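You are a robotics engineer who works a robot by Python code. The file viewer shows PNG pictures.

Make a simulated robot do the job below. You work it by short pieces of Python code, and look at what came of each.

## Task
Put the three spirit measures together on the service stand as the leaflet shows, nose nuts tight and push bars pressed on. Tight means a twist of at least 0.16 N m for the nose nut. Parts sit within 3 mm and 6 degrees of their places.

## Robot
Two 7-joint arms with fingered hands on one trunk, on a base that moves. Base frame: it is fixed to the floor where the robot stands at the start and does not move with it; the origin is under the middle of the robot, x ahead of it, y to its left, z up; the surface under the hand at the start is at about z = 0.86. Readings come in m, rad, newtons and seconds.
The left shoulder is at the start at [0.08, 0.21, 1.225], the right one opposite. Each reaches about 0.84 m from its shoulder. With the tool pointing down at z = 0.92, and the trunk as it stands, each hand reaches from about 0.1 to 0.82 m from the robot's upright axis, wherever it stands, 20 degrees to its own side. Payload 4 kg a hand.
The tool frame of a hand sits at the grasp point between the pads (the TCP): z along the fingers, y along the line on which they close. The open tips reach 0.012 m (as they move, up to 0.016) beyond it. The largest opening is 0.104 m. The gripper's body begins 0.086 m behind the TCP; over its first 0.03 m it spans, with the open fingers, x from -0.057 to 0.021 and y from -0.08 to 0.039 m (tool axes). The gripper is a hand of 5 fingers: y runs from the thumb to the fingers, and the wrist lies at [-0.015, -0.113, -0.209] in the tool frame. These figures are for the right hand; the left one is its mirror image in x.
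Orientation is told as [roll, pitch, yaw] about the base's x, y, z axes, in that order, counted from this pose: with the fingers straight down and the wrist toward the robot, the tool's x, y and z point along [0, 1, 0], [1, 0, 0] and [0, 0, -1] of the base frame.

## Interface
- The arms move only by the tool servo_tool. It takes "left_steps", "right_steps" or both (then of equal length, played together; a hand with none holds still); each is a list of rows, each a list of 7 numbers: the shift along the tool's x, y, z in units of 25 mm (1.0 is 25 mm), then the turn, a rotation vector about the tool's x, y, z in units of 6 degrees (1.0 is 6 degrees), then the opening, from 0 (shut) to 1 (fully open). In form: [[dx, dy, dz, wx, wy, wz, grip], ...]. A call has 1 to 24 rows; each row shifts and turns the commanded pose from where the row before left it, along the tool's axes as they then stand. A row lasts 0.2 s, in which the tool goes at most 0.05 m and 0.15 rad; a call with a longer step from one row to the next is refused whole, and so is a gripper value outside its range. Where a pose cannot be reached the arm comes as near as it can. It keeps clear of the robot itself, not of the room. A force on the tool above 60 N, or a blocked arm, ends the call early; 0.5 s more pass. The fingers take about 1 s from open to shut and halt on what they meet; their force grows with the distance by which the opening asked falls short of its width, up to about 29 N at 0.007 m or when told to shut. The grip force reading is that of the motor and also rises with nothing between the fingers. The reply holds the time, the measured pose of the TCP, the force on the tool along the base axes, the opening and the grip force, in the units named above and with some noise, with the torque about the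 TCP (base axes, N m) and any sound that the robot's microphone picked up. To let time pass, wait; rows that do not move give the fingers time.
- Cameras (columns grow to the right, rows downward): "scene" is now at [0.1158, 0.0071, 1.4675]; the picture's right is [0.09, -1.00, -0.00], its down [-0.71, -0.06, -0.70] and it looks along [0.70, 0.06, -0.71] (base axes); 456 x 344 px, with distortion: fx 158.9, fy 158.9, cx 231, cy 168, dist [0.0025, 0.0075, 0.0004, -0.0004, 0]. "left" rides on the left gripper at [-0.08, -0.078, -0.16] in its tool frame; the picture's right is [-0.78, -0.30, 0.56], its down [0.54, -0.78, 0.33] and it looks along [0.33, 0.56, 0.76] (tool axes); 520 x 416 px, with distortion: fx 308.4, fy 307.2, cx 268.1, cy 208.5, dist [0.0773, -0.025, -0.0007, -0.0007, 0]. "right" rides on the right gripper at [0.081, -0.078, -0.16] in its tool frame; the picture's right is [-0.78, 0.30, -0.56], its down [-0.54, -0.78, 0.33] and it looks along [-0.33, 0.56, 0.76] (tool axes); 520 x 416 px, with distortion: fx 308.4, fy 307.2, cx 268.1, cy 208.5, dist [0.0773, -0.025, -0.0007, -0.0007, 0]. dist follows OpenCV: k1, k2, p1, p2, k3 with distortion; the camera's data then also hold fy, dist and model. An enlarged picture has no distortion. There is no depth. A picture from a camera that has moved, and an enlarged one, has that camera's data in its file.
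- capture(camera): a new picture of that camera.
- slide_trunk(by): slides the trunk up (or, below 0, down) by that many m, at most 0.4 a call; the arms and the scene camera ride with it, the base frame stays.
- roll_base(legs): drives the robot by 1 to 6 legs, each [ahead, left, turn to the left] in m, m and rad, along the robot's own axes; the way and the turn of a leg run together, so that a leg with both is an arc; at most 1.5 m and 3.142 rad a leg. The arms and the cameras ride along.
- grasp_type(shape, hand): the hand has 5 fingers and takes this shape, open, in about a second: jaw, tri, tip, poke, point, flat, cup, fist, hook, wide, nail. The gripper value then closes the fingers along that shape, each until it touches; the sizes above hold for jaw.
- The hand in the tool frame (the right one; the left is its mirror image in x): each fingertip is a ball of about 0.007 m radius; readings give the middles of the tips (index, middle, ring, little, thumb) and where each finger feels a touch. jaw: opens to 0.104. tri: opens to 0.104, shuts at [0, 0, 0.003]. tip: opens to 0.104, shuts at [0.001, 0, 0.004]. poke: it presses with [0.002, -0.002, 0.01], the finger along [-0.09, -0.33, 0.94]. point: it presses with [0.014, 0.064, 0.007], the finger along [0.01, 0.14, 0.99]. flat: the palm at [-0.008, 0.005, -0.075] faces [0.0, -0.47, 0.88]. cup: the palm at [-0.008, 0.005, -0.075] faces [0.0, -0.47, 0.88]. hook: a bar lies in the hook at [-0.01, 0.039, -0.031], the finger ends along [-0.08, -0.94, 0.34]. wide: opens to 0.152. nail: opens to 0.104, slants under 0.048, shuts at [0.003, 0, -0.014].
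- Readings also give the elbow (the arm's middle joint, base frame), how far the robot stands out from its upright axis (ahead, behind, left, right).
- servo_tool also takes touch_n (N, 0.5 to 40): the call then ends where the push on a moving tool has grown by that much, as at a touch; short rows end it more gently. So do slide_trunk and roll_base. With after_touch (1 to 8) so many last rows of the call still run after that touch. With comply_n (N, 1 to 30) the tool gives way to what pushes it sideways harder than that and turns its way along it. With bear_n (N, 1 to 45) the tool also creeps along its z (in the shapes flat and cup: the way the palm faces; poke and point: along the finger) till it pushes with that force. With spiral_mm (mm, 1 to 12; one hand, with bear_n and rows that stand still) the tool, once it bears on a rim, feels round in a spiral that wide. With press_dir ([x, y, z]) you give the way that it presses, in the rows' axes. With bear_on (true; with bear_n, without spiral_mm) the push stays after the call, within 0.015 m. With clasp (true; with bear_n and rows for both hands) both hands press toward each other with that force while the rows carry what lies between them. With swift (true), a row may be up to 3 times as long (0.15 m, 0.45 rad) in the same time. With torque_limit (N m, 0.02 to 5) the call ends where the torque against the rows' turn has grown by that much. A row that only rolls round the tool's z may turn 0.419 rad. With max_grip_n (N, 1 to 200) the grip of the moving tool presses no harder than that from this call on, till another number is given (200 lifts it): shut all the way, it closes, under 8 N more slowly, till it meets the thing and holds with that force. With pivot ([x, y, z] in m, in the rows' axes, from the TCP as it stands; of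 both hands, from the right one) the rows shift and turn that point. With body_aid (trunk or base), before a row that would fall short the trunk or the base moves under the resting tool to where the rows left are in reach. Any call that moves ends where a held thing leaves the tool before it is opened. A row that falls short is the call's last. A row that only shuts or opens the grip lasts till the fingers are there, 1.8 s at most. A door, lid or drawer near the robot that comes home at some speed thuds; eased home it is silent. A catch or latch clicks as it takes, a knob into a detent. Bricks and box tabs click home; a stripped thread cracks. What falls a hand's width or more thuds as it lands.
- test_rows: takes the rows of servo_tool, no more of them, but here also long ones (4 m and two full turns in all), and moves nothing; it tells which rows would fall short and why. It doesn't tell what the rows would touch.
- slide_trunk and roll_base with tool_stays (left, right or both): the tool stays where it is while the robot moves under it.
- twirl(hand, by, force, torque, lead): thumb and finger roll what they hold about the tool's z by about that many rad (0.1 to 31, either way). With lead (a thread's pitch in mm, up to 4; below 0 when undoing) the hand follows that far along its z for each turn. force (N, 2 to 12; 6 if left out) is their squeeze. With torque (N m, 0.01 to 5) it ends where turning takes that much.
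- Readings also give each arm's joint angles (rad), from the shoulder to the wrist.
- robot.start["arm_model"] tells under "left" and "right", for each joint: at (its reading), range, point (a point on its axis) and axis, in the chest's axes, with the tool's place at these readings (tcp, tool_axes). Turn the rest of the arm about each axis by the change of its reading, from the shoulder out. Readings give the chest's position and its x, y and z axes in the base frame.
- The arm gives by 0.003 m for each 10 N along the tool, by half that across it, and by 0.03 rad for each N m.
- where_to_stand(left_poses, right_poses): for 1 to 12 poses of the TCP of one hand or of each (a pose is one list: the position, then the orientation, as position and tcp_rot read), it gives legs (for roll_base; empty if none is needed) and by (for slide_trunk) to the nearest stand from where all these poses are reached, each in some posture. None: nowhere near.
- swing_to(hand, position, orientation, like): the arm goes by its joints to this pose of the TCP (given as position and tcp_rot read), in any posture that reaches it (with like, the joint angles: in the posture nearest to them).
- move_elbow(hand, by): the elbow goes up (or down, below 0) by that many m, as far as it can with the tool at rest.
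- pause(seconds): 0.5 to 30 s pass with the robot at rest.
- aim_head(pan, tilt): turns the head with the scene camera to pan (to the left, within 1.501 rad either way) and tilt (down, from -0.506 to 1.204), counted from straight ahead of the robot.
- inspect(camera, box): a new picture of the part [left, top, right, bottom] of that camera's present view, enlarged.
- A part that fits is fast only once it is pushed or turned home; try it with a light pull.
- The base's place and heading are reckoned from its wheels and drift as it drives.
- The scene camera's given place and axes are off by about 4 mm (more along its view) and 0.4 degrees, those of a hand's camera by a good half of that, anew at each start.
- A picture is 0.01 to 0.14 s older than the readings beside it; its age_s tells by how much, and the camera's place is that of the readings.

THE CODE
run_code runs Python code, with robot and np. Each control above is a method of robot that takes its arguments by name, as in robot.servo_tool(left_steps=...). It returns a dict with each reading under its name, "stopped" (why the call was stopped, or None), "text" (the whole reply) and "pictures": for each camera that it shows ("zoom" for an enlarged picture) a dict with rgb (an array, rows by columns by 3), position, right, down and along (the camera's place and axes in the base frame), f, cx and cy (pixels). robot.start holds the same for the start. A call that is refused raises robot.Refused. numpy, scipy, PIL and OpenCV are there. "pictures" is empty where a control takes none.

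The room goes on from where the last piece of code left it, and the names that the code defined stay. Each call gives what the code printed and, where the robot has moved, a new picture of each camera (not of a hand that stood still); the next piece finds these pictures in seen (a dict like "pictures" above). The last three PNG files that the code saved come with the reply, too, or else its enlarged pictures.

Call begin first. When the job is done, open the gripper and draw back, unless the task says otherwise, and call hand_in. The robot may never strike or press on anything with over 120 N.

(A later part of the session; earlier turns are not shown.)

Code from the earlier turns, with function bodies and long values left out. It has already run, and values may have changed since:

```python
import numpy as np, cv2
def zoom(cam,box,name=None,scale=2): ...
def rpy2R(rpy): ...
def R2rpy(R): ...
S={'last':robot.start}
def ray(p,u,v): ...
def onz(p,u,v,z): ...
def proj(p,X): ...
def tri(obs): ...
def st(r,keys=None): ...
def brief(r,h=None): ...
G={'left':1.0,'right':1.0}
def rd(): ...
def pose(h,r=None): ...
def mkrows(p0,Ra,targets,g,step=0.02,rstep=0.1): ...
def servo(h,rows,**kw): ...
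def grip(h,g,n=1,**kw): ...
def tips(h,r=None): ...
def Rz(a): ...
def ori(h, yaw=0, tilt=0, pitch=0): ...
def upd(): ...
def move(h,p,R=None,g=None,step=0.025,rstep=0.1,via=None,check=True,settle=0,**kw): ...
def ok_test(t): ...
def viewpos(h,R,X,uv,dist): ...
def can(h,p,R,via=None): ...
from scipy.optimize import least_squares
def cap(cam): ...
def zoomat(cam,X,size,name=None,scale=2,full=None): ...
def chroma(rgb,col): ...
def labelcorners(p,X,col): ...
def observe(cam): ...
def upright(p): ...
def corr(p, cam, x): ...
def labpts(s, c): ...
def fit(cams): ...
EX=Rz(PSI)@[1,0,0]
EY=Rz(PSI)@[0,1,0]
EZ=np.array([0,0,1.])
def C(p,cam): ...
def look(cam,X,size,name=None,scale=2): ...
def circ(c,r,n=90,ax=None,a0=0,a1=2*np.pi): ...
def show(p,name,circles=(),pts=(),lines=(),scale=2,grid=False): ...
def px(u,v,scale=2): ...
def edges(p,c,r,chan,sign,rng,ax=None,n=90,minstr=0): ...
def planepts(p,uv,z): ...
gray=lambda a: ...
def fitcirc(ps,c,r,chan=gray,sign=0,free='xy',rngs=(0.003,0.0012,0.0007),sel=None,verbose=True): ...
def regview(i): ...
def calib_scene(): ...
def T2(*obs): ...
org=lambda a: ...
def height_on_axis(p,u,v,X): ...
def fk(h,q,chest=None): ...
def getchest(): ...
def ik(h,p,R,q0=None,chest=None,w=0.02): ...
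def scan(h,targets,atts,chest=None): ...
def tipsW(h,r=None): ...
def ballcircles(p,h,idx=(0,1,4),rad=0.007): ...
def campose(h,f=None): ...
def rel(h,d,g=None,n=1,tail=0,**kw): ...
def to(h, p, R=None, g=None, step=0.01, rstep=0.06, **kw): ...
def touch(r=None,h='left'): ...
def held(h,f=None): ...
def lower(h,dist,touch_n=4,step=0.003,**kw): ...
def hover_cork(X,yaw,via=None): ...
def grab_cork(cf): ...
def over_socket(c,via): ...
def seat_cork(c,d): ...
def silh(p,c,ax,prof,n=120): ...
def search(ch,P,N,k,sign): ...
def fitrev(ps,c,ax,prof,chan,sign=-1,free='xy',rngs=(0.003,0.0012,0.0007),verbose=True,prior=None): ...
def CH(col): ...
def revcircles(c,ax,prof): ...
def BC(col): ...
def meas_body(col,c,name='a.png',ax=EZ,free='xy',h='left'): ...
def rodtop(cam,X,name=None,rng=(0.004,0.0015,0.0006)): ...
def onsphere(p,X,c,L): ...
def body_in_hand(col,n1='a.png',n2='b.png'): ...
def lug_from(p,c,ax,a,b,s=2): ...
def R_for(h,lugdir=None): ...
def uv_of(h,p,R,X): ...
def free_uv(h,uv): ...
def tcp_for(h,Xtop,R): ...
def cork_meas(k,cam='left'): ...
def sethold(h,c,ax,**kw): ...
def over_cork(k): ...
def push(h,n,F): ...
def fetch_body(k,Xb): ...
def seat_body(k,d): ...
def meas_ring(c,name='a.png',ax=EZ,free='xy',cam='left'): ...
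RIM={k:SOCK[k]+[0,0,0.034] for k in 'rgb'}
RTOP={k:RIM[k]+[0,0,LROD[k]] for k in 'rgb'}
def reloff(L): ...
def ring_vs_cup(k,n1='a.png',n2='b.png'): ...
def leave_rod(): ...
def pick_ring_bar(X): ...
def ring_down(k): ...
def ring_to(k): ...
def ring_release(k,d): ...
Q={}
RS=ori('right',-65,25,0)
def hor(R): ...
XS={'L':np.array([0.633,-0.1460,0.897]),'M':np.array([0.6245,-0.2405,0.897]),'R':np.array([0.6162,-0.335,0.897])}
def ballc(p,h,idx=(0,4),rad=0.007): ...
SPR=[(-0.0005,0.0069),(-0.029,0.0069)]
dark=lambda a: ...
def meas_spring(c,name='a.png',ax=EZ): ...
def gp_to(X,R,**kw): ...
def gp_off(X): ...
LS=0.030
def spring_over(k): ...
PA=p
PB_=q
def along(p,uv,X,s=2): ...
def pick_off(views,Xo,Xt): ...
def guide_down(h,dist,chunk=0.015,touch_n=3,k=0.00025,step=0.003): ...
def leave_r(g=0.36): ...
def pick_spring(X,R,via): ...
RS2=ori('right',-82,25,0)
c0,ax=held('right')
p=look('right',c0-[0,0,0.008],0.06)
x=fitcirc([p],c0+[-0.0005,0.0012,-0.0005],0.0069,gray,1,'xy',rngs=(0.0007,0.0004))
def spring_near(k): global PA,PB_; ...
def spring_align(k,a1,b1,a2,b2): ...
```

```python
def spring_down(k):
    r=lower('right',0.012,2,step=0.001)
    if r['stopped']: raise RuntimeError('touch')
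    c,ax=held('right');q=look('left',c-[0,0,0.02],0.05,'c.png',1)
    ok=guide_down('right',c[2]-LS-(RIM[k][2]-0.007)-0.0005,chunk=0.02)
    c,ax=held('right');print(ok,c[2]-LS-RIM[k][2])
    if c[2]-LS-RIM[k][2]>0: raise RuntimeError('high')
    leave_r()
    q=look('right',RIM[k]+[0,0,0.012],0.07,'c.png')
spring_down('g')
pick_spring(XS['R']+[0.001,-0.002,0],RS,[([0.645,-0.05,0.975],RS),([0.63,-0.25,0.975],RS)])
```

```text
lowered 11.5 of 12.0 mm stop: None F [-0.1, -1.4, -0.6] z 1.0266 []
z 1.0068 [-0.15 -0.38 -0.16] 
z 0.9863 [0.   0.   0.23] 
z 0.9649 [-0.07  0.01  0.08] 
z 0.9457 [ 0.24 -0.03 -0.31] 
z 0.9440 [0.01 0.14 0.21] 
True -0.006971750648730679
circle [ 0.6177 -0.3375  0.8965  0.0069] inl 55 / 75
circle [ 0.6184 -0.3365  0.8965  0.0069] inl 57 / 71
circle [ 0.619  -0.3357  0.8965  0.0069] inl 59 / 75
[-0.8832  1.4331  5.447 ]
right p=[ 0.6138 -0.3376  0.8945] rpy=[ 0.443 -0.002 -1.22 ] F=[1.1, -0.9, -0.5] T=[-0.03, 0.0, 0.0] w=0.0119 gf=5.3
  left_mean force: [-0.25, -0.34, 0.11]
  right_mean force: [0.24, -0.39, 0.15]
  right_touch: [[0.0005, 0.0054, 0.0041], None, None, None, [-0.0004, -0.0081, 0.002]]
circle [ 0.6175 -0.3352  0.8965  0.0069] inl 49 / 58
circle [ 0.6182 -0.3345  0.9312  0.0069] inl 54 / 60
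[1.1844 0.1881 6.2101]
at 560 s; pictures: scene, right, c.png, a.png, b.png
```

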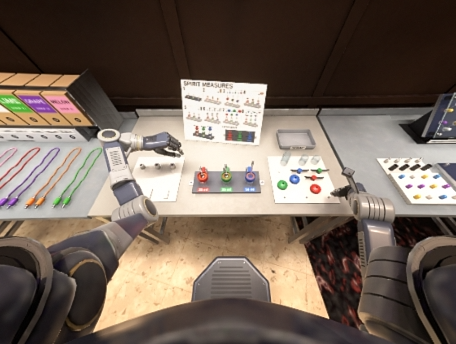

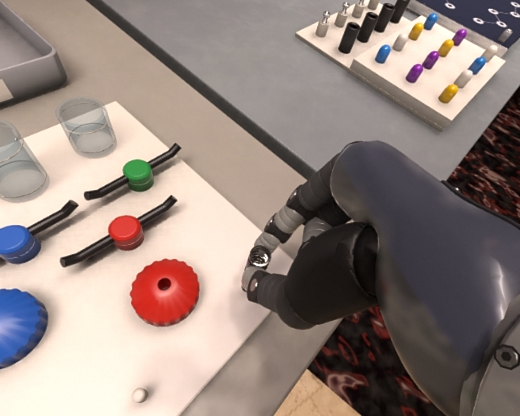

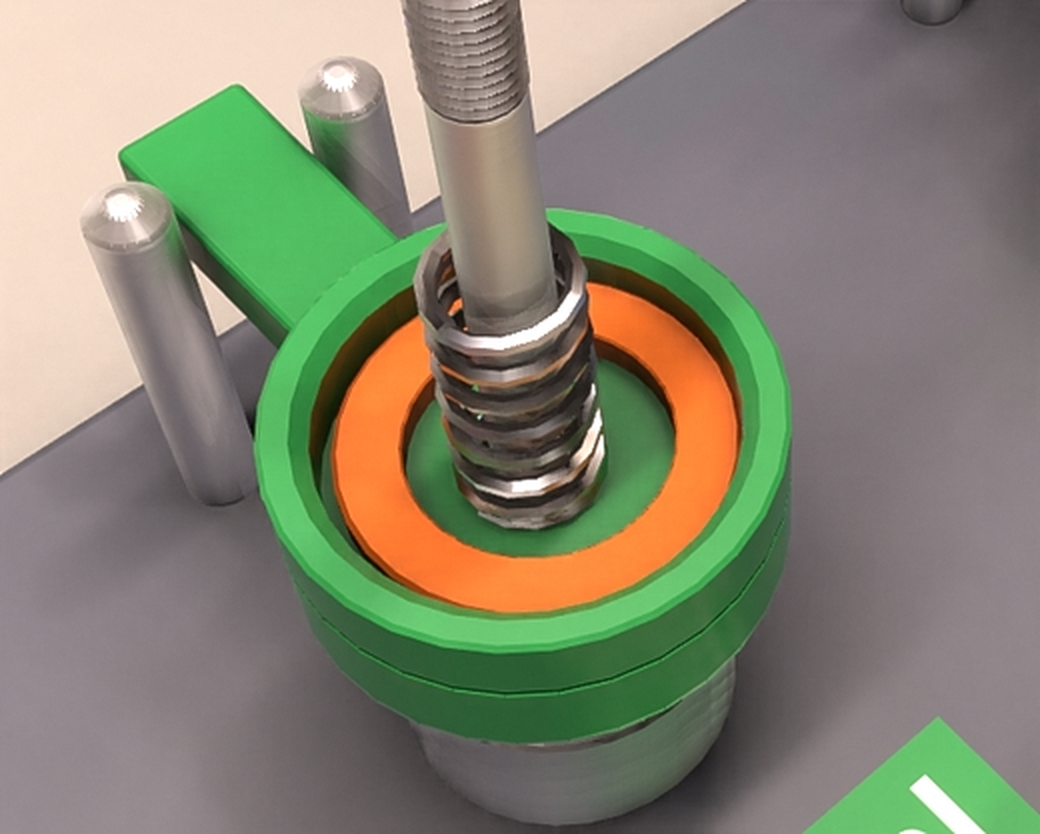

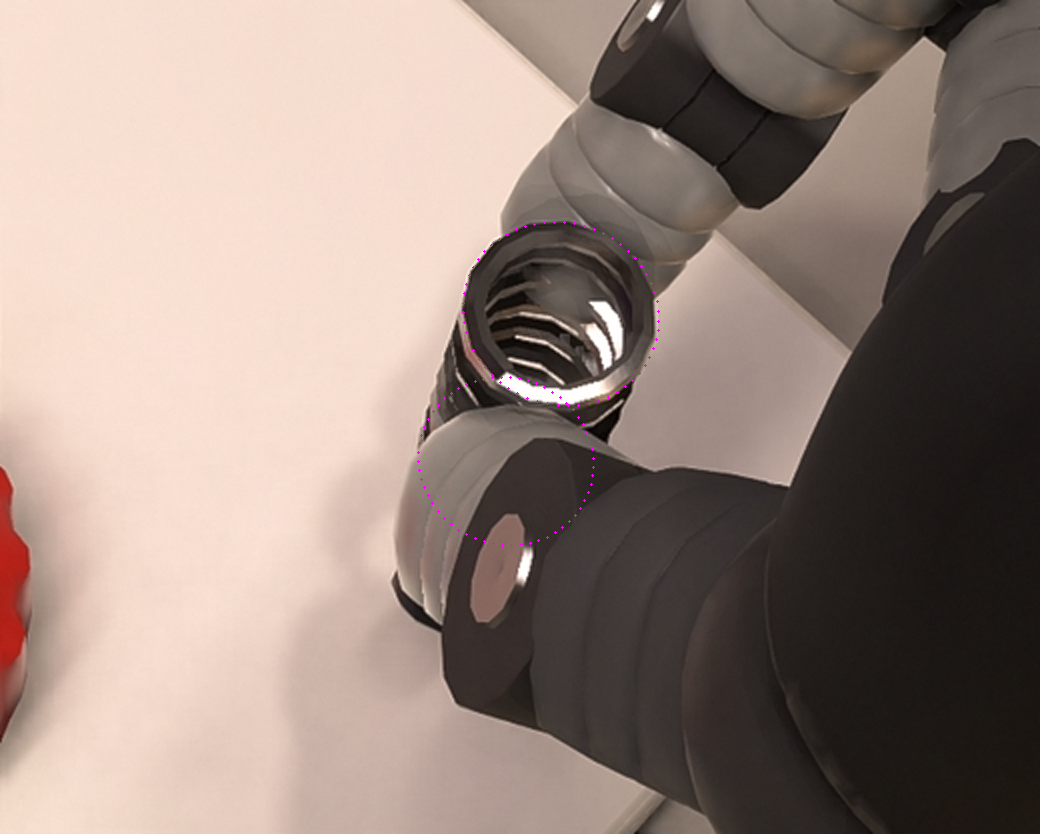

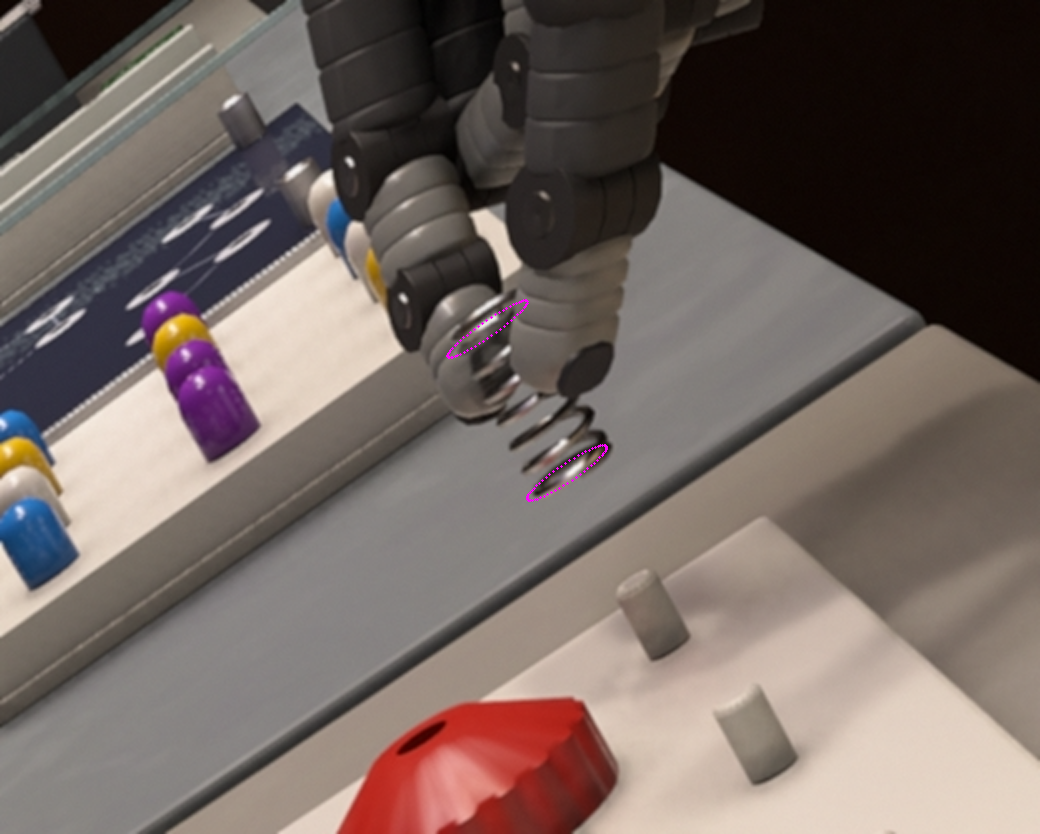

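```python
c,ax=spring_near('b')
```

```text
model bottom px [531.3183 400.6465] top [601.9089 210.9731]
at 567 s; pictures: scene, right, a.png, b.png
```

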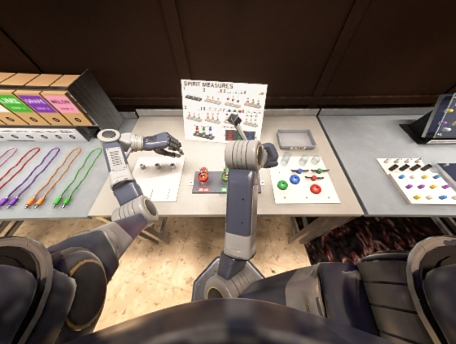

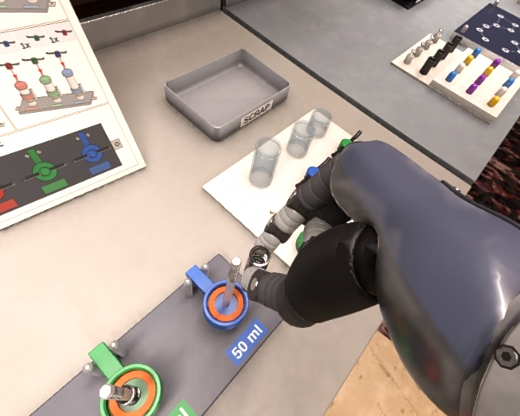

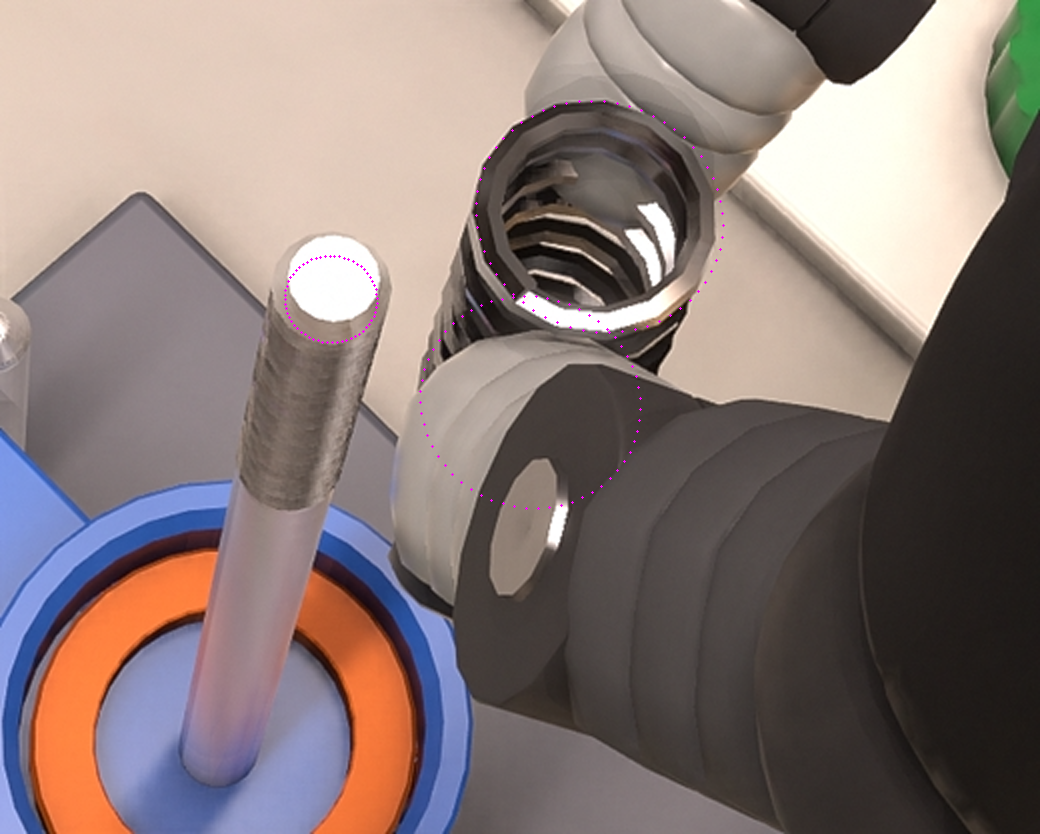

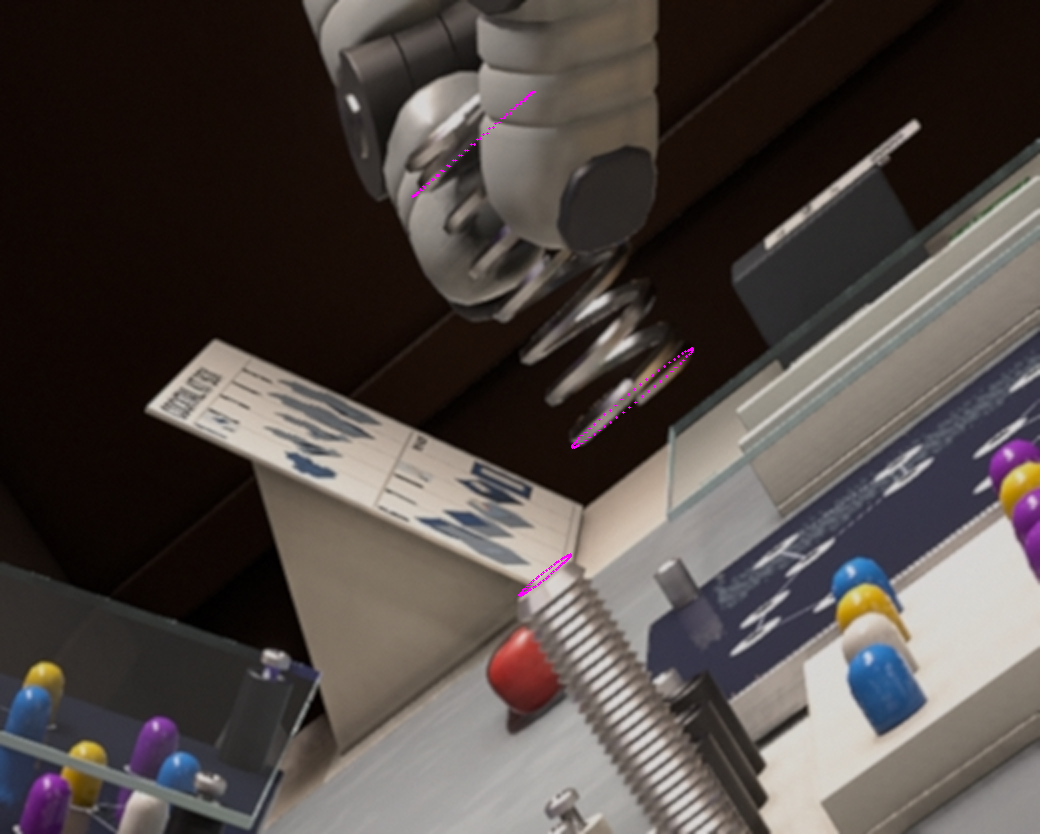

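```python
q=spring_align('b',(525,401),(333,278),(632,399),(543,575))
```

```text
object - target [-15.5693   1.3357   8.2315] [0.23, 0.23]
at 568 s; pictures: scene, right, b.png
```

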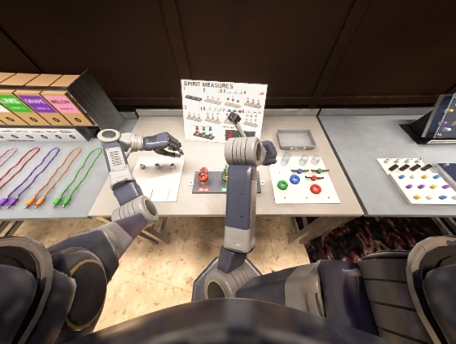

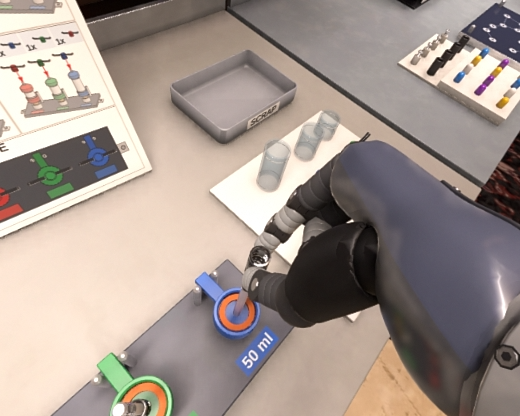

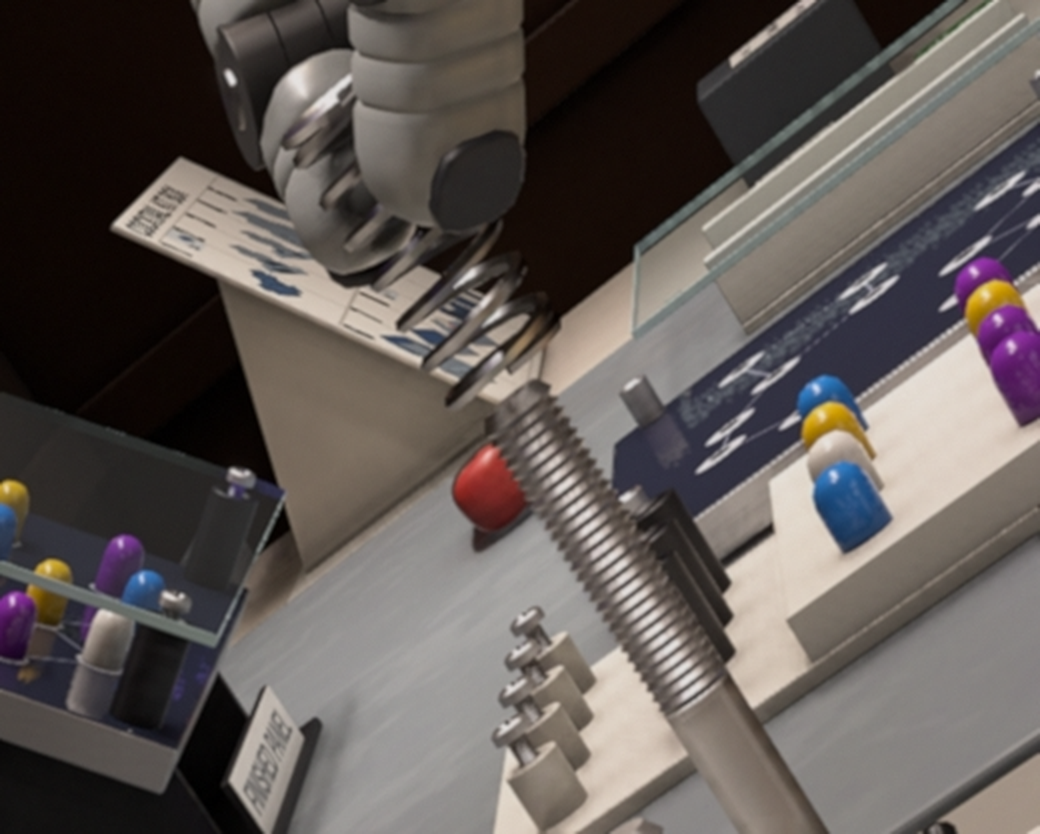

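```python
spring_down('b')
```

```text
lowered 12.7 of 12.0 mm stop: None F [-0.9, 1.0, -0.5] z 1.0499 []
z 1.0305 [ 0.12 -0.29 -0.26] 
z 1.0103 [ 0.09  0.49 -0.41] 
z 0.9898 [-0.17  0.38  0.31] 
z 0.9696 [-0.08  0.09  0.2 ] 
z 0.9502 [ 0.12  0.2  -0.25] 
z 0.9470 [-0.14 -0.05  0.04] 
True -0.0057841086262310215
at 588 s; pictures: scene, right, c.png
```

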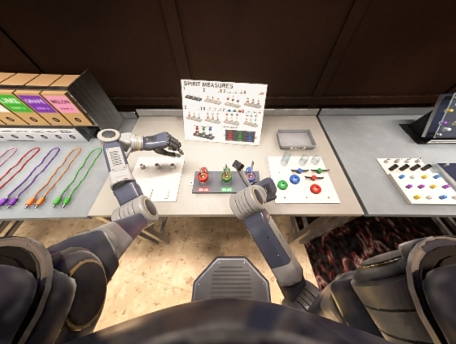

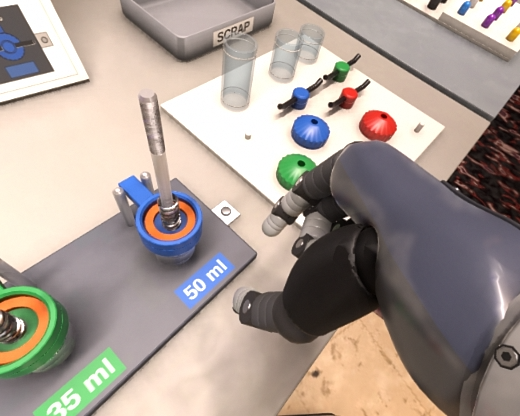

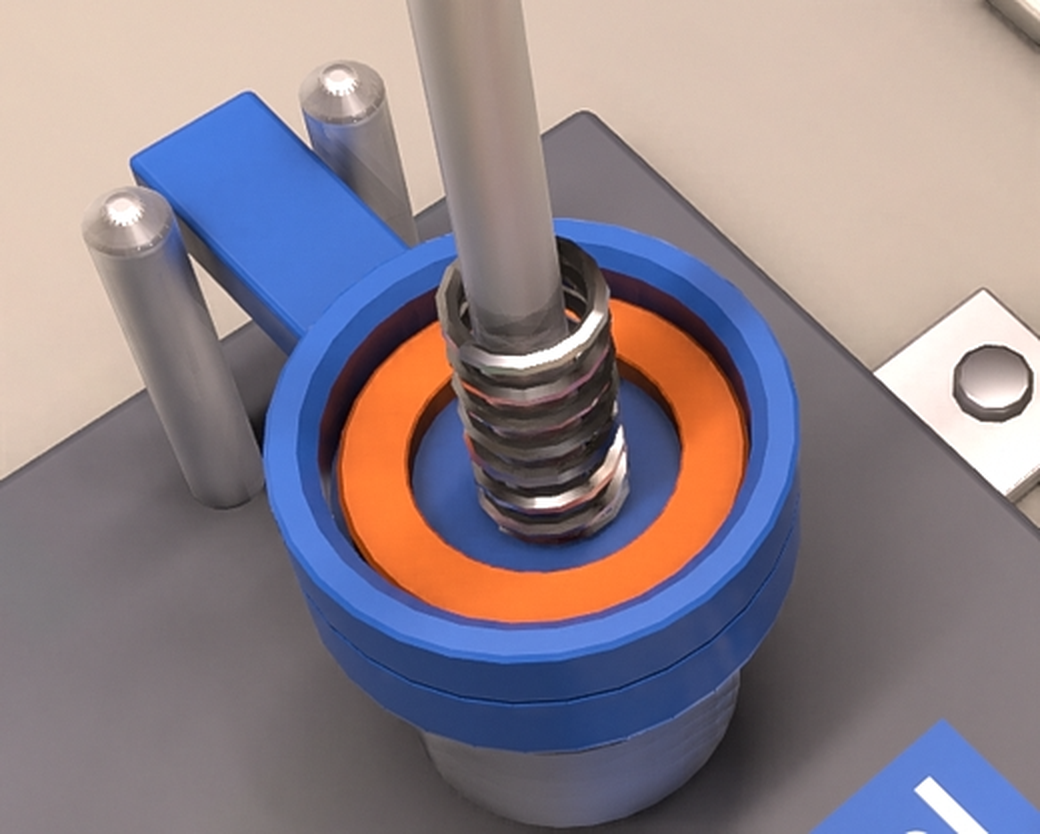

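```python
import inspect as I
print(pose('right'),pose('left'))
print(Q)
p=look('right',np.array([0.811,-0.27,0.90]),0.2,'a.png',2)
```

```text
(array([ 0.6492, -0.0134,  0.9537]), array([[ 0.8533,  0.3427,  0.3929],
       [ 0.3095, -0.9394,  0.1472],
       [ 0.4196, -0.004 , -0.9077]])) (array([0.8144, 0.2943, 0.9929]), array([[ 0.9919,  0.1059,  0.0695],
       [ 0.1266, -0.811 , -0.5711],
       [-0.0041,  0.5753, -0.8179]]))
{'sprM': array([ 0.6251, -0.2395,  0.8989]), 'sprR': array([ 0.6159, -0.3303,  0.9033]), 'nutr': array([ 0.6598, -0.2907,  0.8913]), 'nutb': array([ 0.7175, -0.2149,  0.8904]), 'barb': array([ 0.7578, -0.2502,  0.8876]), 'barg': array([ 0.7484, -0.3425,  0.8912]), 'barr': array([ 0.7141, -0.3019,  0.8889]), 'glb': array([ 0.8154, -0.1909,  0.9433]), 'glg': array([ 0.8075, -0.2821,  0.9218]), 'glr': array([ 0.8067, -0.3436,  0.9103]), 'sprL': array([ 0.6329, -0.1454,  0.8989]), 'nutg': array([ 0.6924, -0.1502,  0.8904])}
at 588 s; pictures: a.png
```

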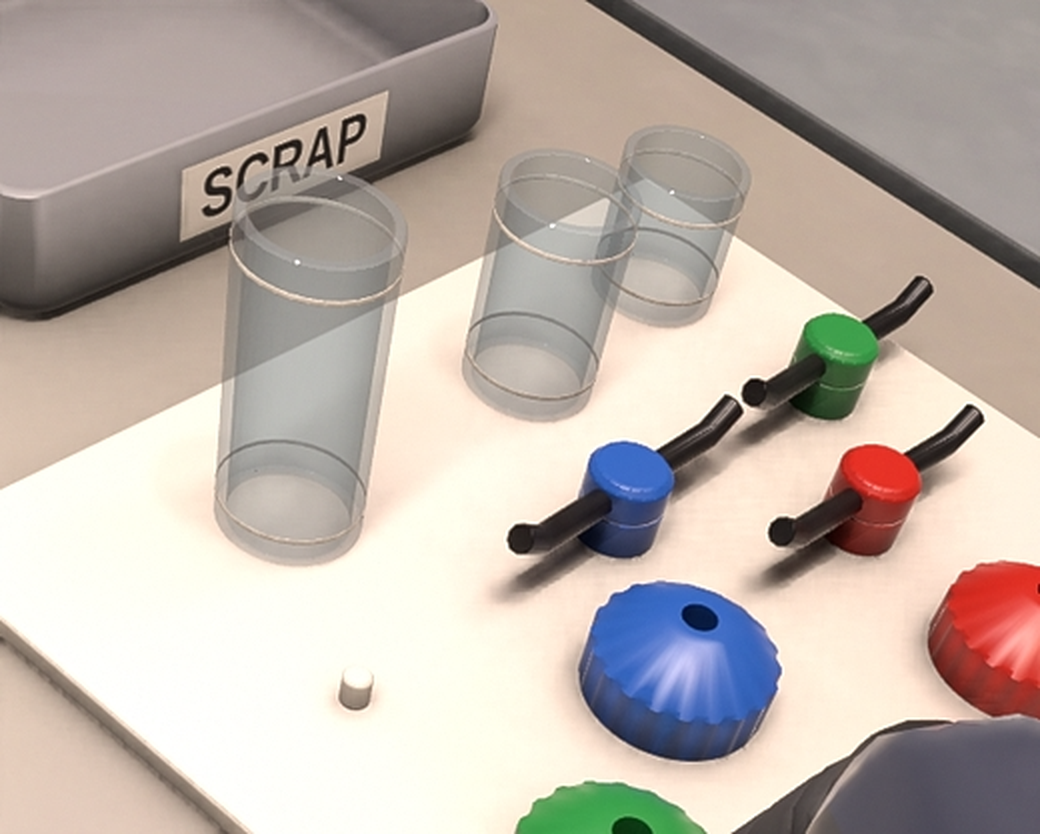

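```python
T={'glb':Q['glb']-[0,0,0.008],'glg':Q['glg']-[0,0,0.008],'glr':Q['glr']-[0,0,0.008],'r':RIM['r']+[0,0,0.025],'rh':RTOP['r']+[0,0,0.04],'g':RIM['g']+[0,0,0.04],'b':RIM['b']+[0,0,0.065],'bh':RTOP['b']+[0,0,0.08]}
scan('right',T,[(y,t,0) for t in (0,10) for y in (-60,-30,0,30,60,90)])
print(robot.start['arm_model']['right']['range'])
print(S['last']['right_joint angles'],S['last']["right joints allow a turn about the tool's z of"],S['last']['trunk travel left (down, up)'],S['last']['chest position'])
```

```text
(-60, 0, 0) glb:j6 0.86 ez1.11 | glg:j6 0.92 ez1.09 | glr:j6 0.98 ez1.08 | r:j6 0.49 ez1.19 | rh:j6 0.43 ez1.24 | g:j1 0.51 ez1.16 | b:j1 0.53 ez1.15 | bh:j1 0.56 ez1.23
(-30, 0, 0) glb:j6 0.89 ez1.07 | glg:j6 0.92 ez1.06 | glr:X191 ez1.14 | r:j1 0.53 ez1.10 | rh:j1 0.48 ez1.16 | g:j1 0.52 ez1.06 | b:j1 0.53 ez1.07 | bh:j1 0.53 ez1.20
(0, 0, 0) glb:j6 0.74 ez1.06 | glg:X158 ez1.15 | glr:X145 ez1.15 | r:j1 0.66 ez1.05 | rh:j1 0.55 ez1.10 | g:j6 0.60 ez1.03 | b:j1 0.58 ez1.06 | bh:j1 0.58 ez1.24
(30, 0, 0) glb:X222 ez1.15 | glg:X178 ez1.15 | glr:X190 ez1.15 | r:j1 0.71 ez1.04 | rh:j1 0.59 ez1.10 | g:j6 0.60 ez1.04 | b:j6 0.60 ez1.17 | bh:j2 0.51 ez1.31
(60, 0, 0) glb:X278 ez1.15 | glg:X265 ez1.15 | glr:X295 ez1.15 | r:j6 0.61 ez1.08 | rh:j1 0.59 ez1.21 | g:j6 0.51 ez1.17 | b:X275 ez1.15 | bh:j2 0.34 ez1.36
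(90, 0, 0) glb:X369 ez1.15 | glg:X372 ez1.15 | glr:X407 ez1.15 | r:j6 0.43 ez1.15 | rh:j6 0.50 ez1.29 | g:X463 ez1.14 | b:X323 ez1.15 | bh:X347 ez1.15
(-60, 10, 0) glb:j6 0.92 ez1.08 | glg:j6 0.96 ez1.07 | glr:j6 1.02 ez1.07 | r:j1 0.51 ez1.15 | rh:j1 0.47 ez1.20 | g:j1 0.45 ez1.10 | b:j1 0.48 ez1.09 | bh:j1 0.50 ez1.20
(-30, 10, 0) glb:j6 0.86 ez1.06 | glg:X157 ez1.13 | glr:X132 ez1.14 | r:j1 0.58 ez1.06 | rh:j1 0.49 ez1.11 | g:j6 0.55 ez1.03 | b:j1 0.56 ez1.04 | bh:j1 0.53 ez1.19
(0, 10, 0) glb:X198 ez1.14 | glg:X138 ez1.15 | glr:X141 ez1.15 | r:j6 0.71 ez1.03 | rh:j6 0.58 ez1.08 | g:j6 0.62 ez1.01 | b:j1 0.61 ez1.08 | bh:j4 0.61 ez1.27
(30, 10, 0) glb:X232 ez1.15 | glg:X211 ez1.15 | glr:X238 ez1.15 | r:j6 0.71 ez1.04 | rh:j1 0.58 ez1.13 | g:j6 0.54 ez1.06 | b:j6 0.50 ez1.21 | bh:j2 0.42 ez1.34
(60, 10, 0) glb:X323 ez1.15 | glg:X325 ez1.15 | glr:X364 ez1.15 | r:j6 0.54 ez1.11 | rh:j6 0.57 ez1.26 | g:j6 0.43 ez1.02 | b:X282 ez1.15 | bh:j6 0.70 ez1.22
(90, 10, 0) glb:X426 ez1.15 | glg:X436 ez1.15 | glr:X473 ez1.15 | r:j6 0.35 ez1.09 | rh:j6 0.43 ez1.30 | g:X487 ez1.15 | b:X359 ez1.15 | bh:X377 ez1.15
[[-1.8675, 1.8675], [-1.15192, 2.16421], [-2.56563, 2.56563], [0.03491, 2.56563], [-2.86234, 2.86234], [-2.00713, 2.00713], [-3.00197, 3.00197]]
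[-1.887, 0.122, 1.215, 2.002, -0.843, -1.7, 1.679] [3.665, -1.92] [-0.659, 0.181] [0.2524, 0.1211, 1.2843]
at 588 s; pictures: none, as the robot has not moved
```

```python
p0,Ra=pose('right')
for yaw in (-30,-15,0):
    R=ori('right',yaw,0,0)
    via=[(np.array([0.62,-0.05,1.02]),Ra),(np.array([0.66,-0.15,1.02]),R)]
    for n in ('glb','glr'):
        print(yaw,n,can('right',T[n],R,via=via))
    print(yaw,'bh',can('right',T['bh'],R,via=via+[(T['glb']+[0,0,0.08],R)]))
    print(yaw,'r',can('right',T['r'],R,via=via+[(T['glr']+[0,0,0.08],R),(T['rh'],R)]))
```

```text
-30 glb (True, 'every row is in reach')
-30 glr (True, 'every row is in reach')
-30 bh (True, 'every row is in reach')
-30 r (True, 'every row is in reach')
-15 glb (True, 'every row is in reach')
-15 glr (True, 'every row is in reach')
-15 bh (True, 'every row is in reach')
-15 r (True, 'every row is in reach')
0 glb (True, 'every row is in reach')
0 glr (True, 'every row is in reach')
0 bh (True, 'every row is in reach')
0 r (True, 'every row is in reach')
at 588 s; pictures: scene
```

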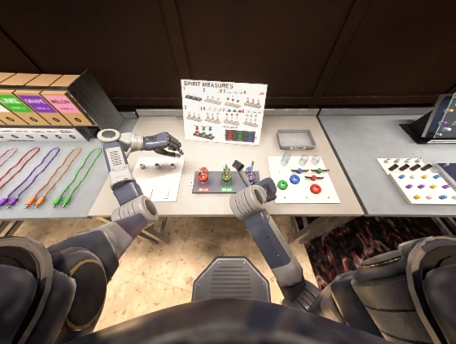

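```python
PG0=p
RG=ori('right',-10,0,0)
p0,Ra=pose('right')
r=move('right',[0.76,-0.24,1.02],RG,via=[(np.array([0.62,-0.05,1.02]),Ra),(np.array([0.66,-0.17,1.02]),RG)],step=0.03,rstep=0.12)
r=st(robot.grasp_type(shape='tri',hand='right'));G['right']=1.0
r=grip('right',0.55);brief(r,'right');print(tips('right'))
PG1=look('right',np.array([0.811,-0.27,0.90]),0.22,'a.png',2)
```

```text
right p=[ 0.7582 -0.2369  1.0217] rpy=[ 0.    -0.002 -0.261] F=[-0.1, 0.0, -0.1] T=[0.02, 0.01, 0.01] w=0.0569 gf=0.1
  left_mean force: [0.36, 0.04, -0.23]
  right_mean force: [0.04, 0.28, 0.16]
  right joints allow a turn about the tool's z of: [3.142, -1.047]
[[ 0.0083  0.0358  0.0042]
 [-0.0088  0.038   0.0045]
 [-0.0246 -0.0073 -0.056 ]
 [-0.0365 -0.0088 -0.0616]
 [ 0.     -0.036   0.0037]]
at 594 s; pictures: scene, right, a.png
```

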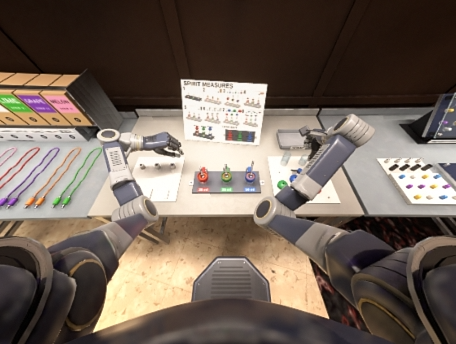

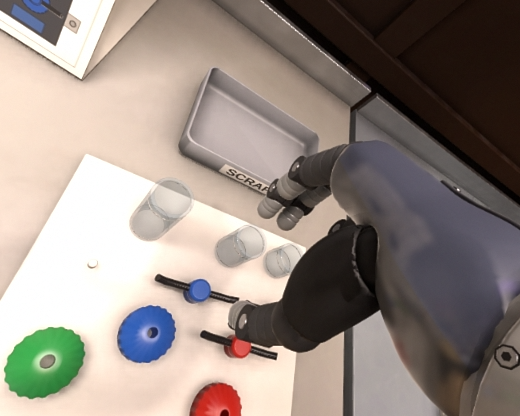

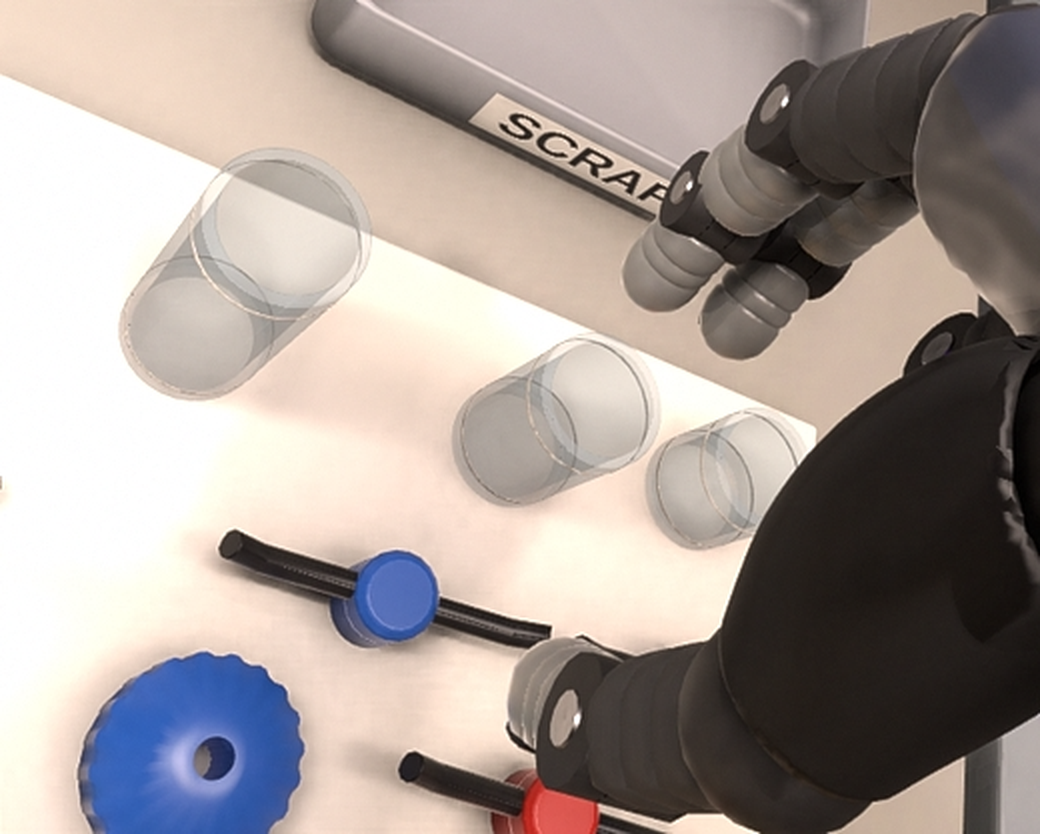

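```python
obs={'b':((319,218),(290,513),(288,231),(193,328)),'g':((568,188),(530,376),(596,401),(514,443)),'r':((686,160),(658,288),(760,465),(697,494))}
GL={}
for k,(t0,f0,t1,f1) in obs.items():
    Xt,e=T2((PG0,*t0,2),(PG1,*t1,2));Xf,e2=T2((PG0,*f0,2),(PG1,*f1,2))
    print(k,Xt,e,Xf,e2,'h',Xt[2]-Xf[2]);GL[k]=(Xt,Xf)
cs=[(X,0.0175) for k in GL for X in GL[k]]
show(PG0,'a.png',circles=cs);show(PG1,'b.png',circles=cs)
```

```text
b [ 0.8167 -0.1925  0.9418] [0.31 0.31] [ 0.8173 -0.1923  0.8683] [1.13 1.13] h 0.07349370526540844
g [ 0.8093 -0.2811  0.9213] [0.37 0.37] [ 0.8113 -0.2862  0.867 ] [0.94 0.94] h 0.05426497120456275
r [ 0.8107 -0.3449  0.9067] [0.36 0.36] [ 0.8111 -0.351   0.8672] [1.03 1.03] h 0.03950452750821298
at 594 s; pictures: a.png, b.png
```

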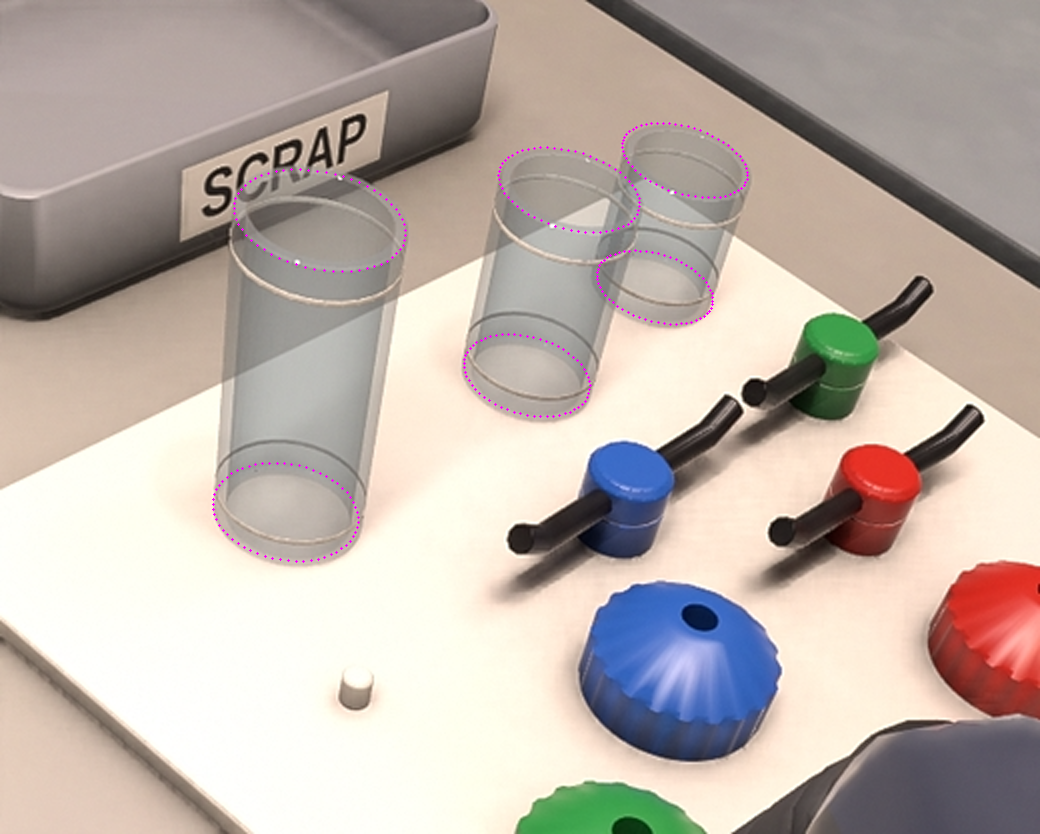

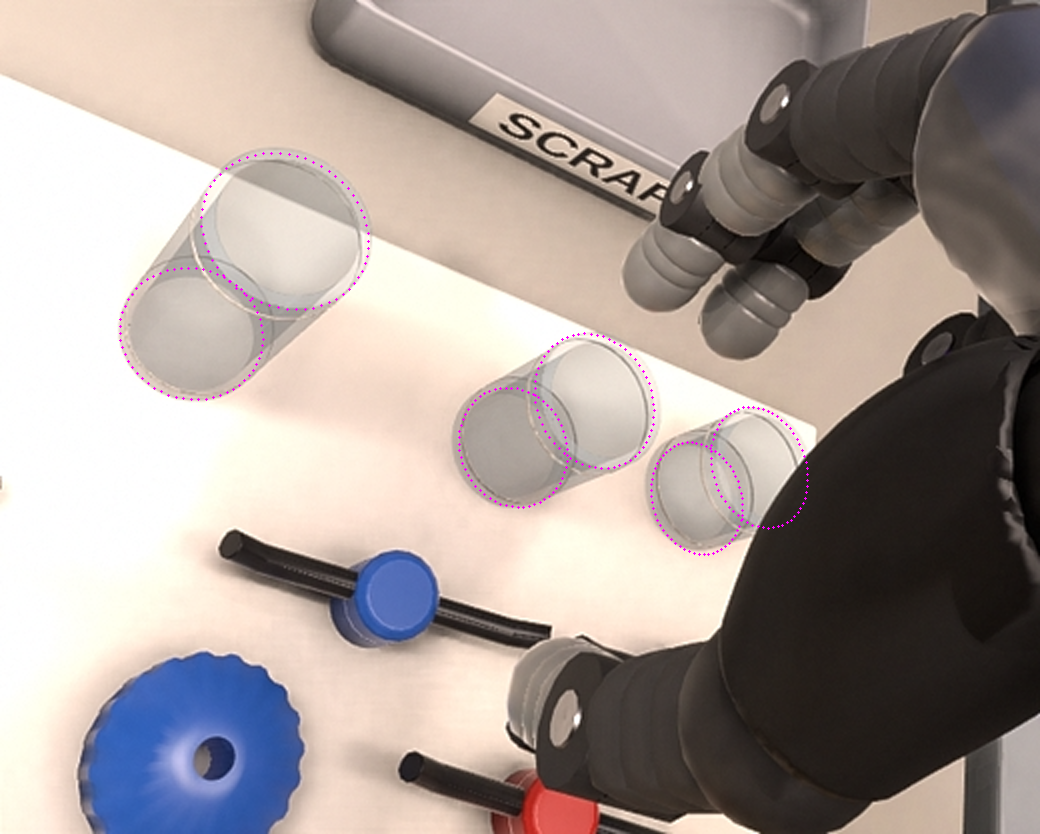

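```python
HG={'r':0.040,'g':0.056,'b':0.080};RGL=0.018
def gprof(k): return [(0,RGL),(-HG[k],RGL)]
GT={'r':np.array([0.8105,-0.3475,0.907]),'g':np.array([0.810,-0.283,0.923]),'b':np.array([0.817,-0.192,0.947])}
r=move('right',GT['r']+[-0.002,0,0.035],RG,via=[(GT['r']+[-0.002,0,0.10],RG)],step=0.02);upd()
PG2=look('right',GT['r']-[0,0,0.015],0.09)
c,ax=fitrev([PG2],GT['r'],EZ,gprof('r'),gray,+1,'xy');show(PG2,'a.png',circles=revcircles(c,ax,gprof('r')))
PG3=look('right',GT['g']-[0,0,0.025],0.11)
c2,ax=fitrev([PG3],GT['g'],EZ,gprof('g'),gray,+1,'xy');show(PG3,'b.png',circles=revcircles(c2,ax,gprof('g')))
print(campose('right'))
```

```text
rev [ 0.8094 -0.344   0.907 ] ax [0. 0. 1.] inl 35 / 52
rev [ 0.8125 -0.2848  0.923 ] ax [0. 0. 1.] inl 54 / 63
(array([ 0.8096, -0.3492,  0.9422]), array([[ 0.26  ,  0.9656,  0.0033],
       [ 0.9656, -0.26  , -0.    ],
       [ 0.0008,  0.0032, -1.    ]]))
at 598 s; pictures: scene, right, a.png, b.png
```

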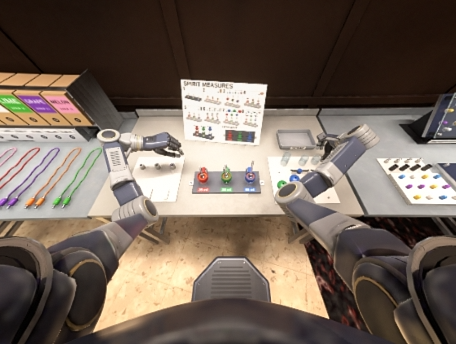

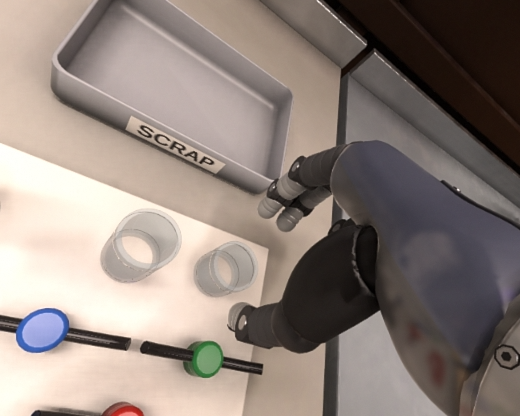

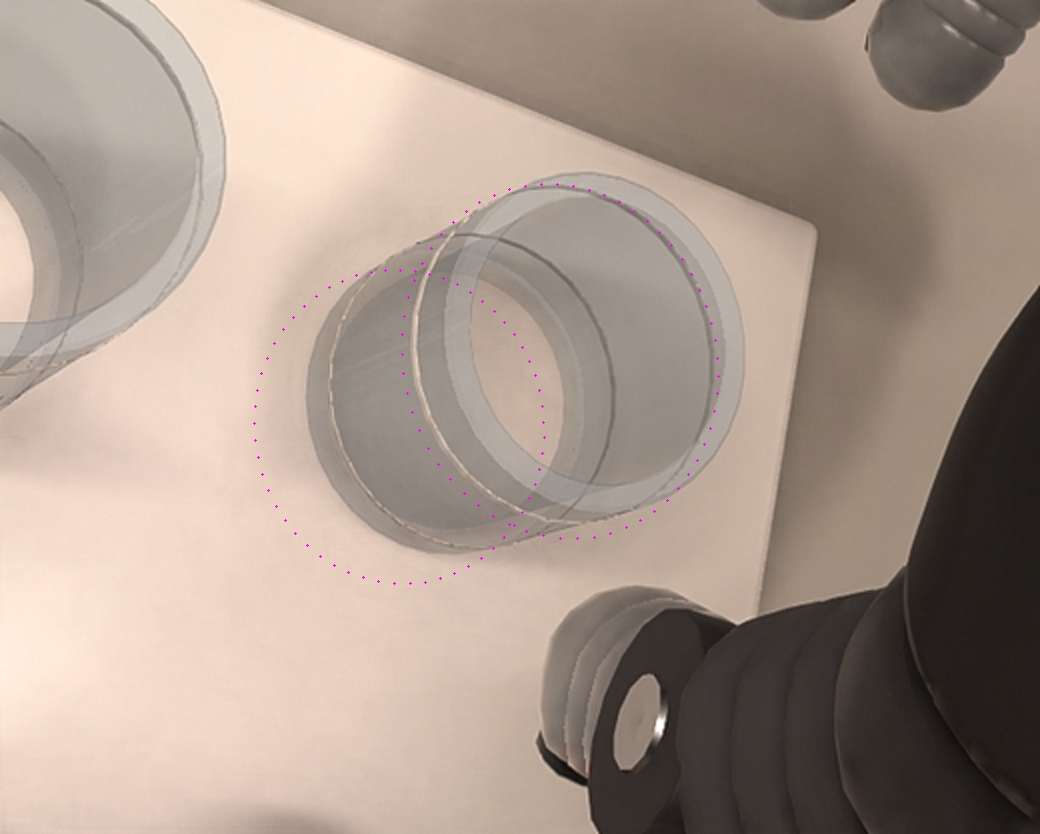

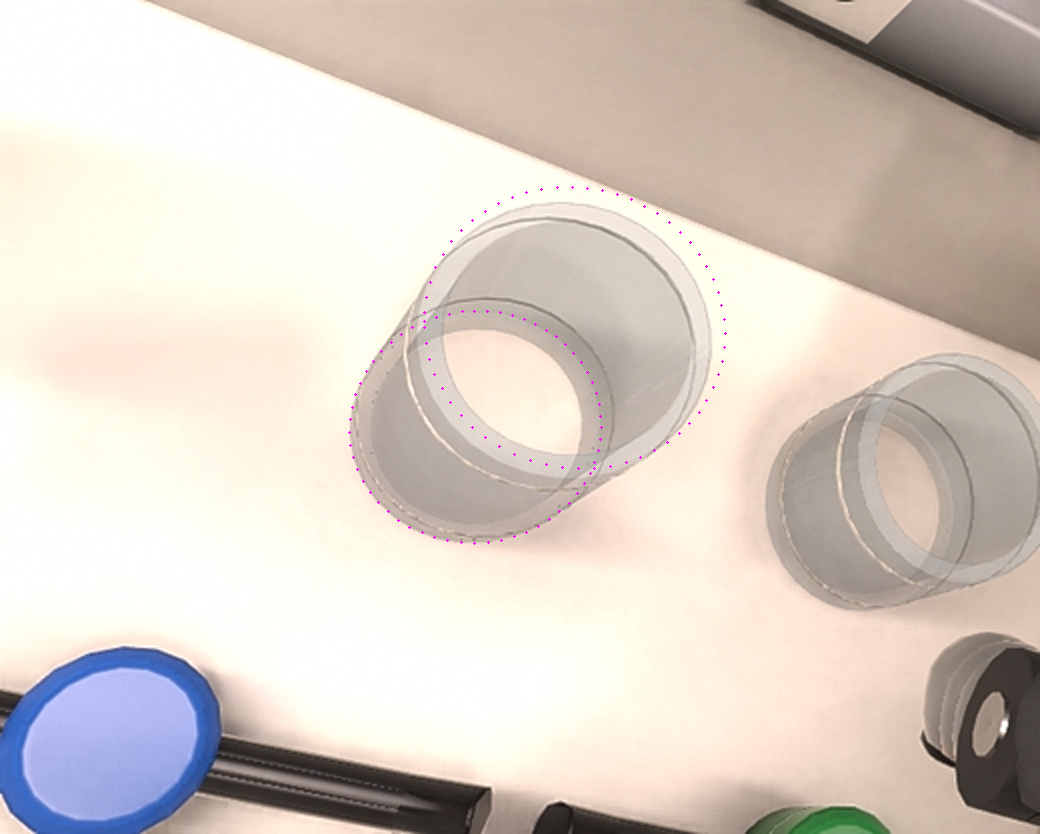

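```python
def fitpts(L,x0,free,fixed=None):
    # L: list of (picture, [pixels at scale 2], 'top'/'foot'); x=(x,y,zfoot,H,R)
    x=np.array(x0,float);idx=['xyzHR'.index(k) for k in free]
    def res(y):
        z=x.copy();z[idx]=y;o=[]
        for p,P,w in L:
            for u,v in P:
                X=onz(p,*px(u,v),z[2]+(z[3] if w=='top' else 0));o.append((np.linalg.norm(X[:2]-z[:2])-z[4])*1000)
        return np.array(o)
    s=least_squares(res,x[idx],x_scale=0.001,loss='soft_l1',f_scale=0.2);x[idx]=s.x;print(x.round(4),res(s.x).round(2));return x
Lr=[(PG2,[(583,172),(680,210),(744,360),(700,478),(610,514),(444,315),(470,218)],'top'),(PG2,[(307,400),(320,325),(340,480),(400,540),(450,553)],'foot')]
xr=fitpts(Lr,[0.811,-0.35,0.867,0.035,0.018],'xyHR')
Lg=[(PG3,[(562,202),(660,242),(711,350),(670,442),(575,478),(470,440),(420,325),(465,235)],'top'),(PG3,[(351,430),(375,500),(465,541),(365,370)],'foot')]
xg=fitpts(Lg,[0.811,-0.285,0.867,0.05,0.018],'xyHR')
for p_,x,n in ((PG2,xr,'a.png'),(PG3,xg,'b.png')):
    show(p_,n,circles=[(x[:3],x[4]),(x[:3]+[0,0,x[3]],x[4])])
```

```text
[ 0.8139 -0.35    0.867   0.0347  0.0183] [-0.39 -0.04 -0.02  0.45  0.1  -0.54  0.43  0.31  0.37 -0.61 -0.1  -0.1 ]
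[ 0.8123 -0.2849  0.867   0.051   0.0179] [ 0.07 -0.33 -0.    0.3   0.09 -0.18 -0.25  0.02 -0.03  0.18 -0.29  0.46]
at 598 s; pictures: a.png, b.png
```

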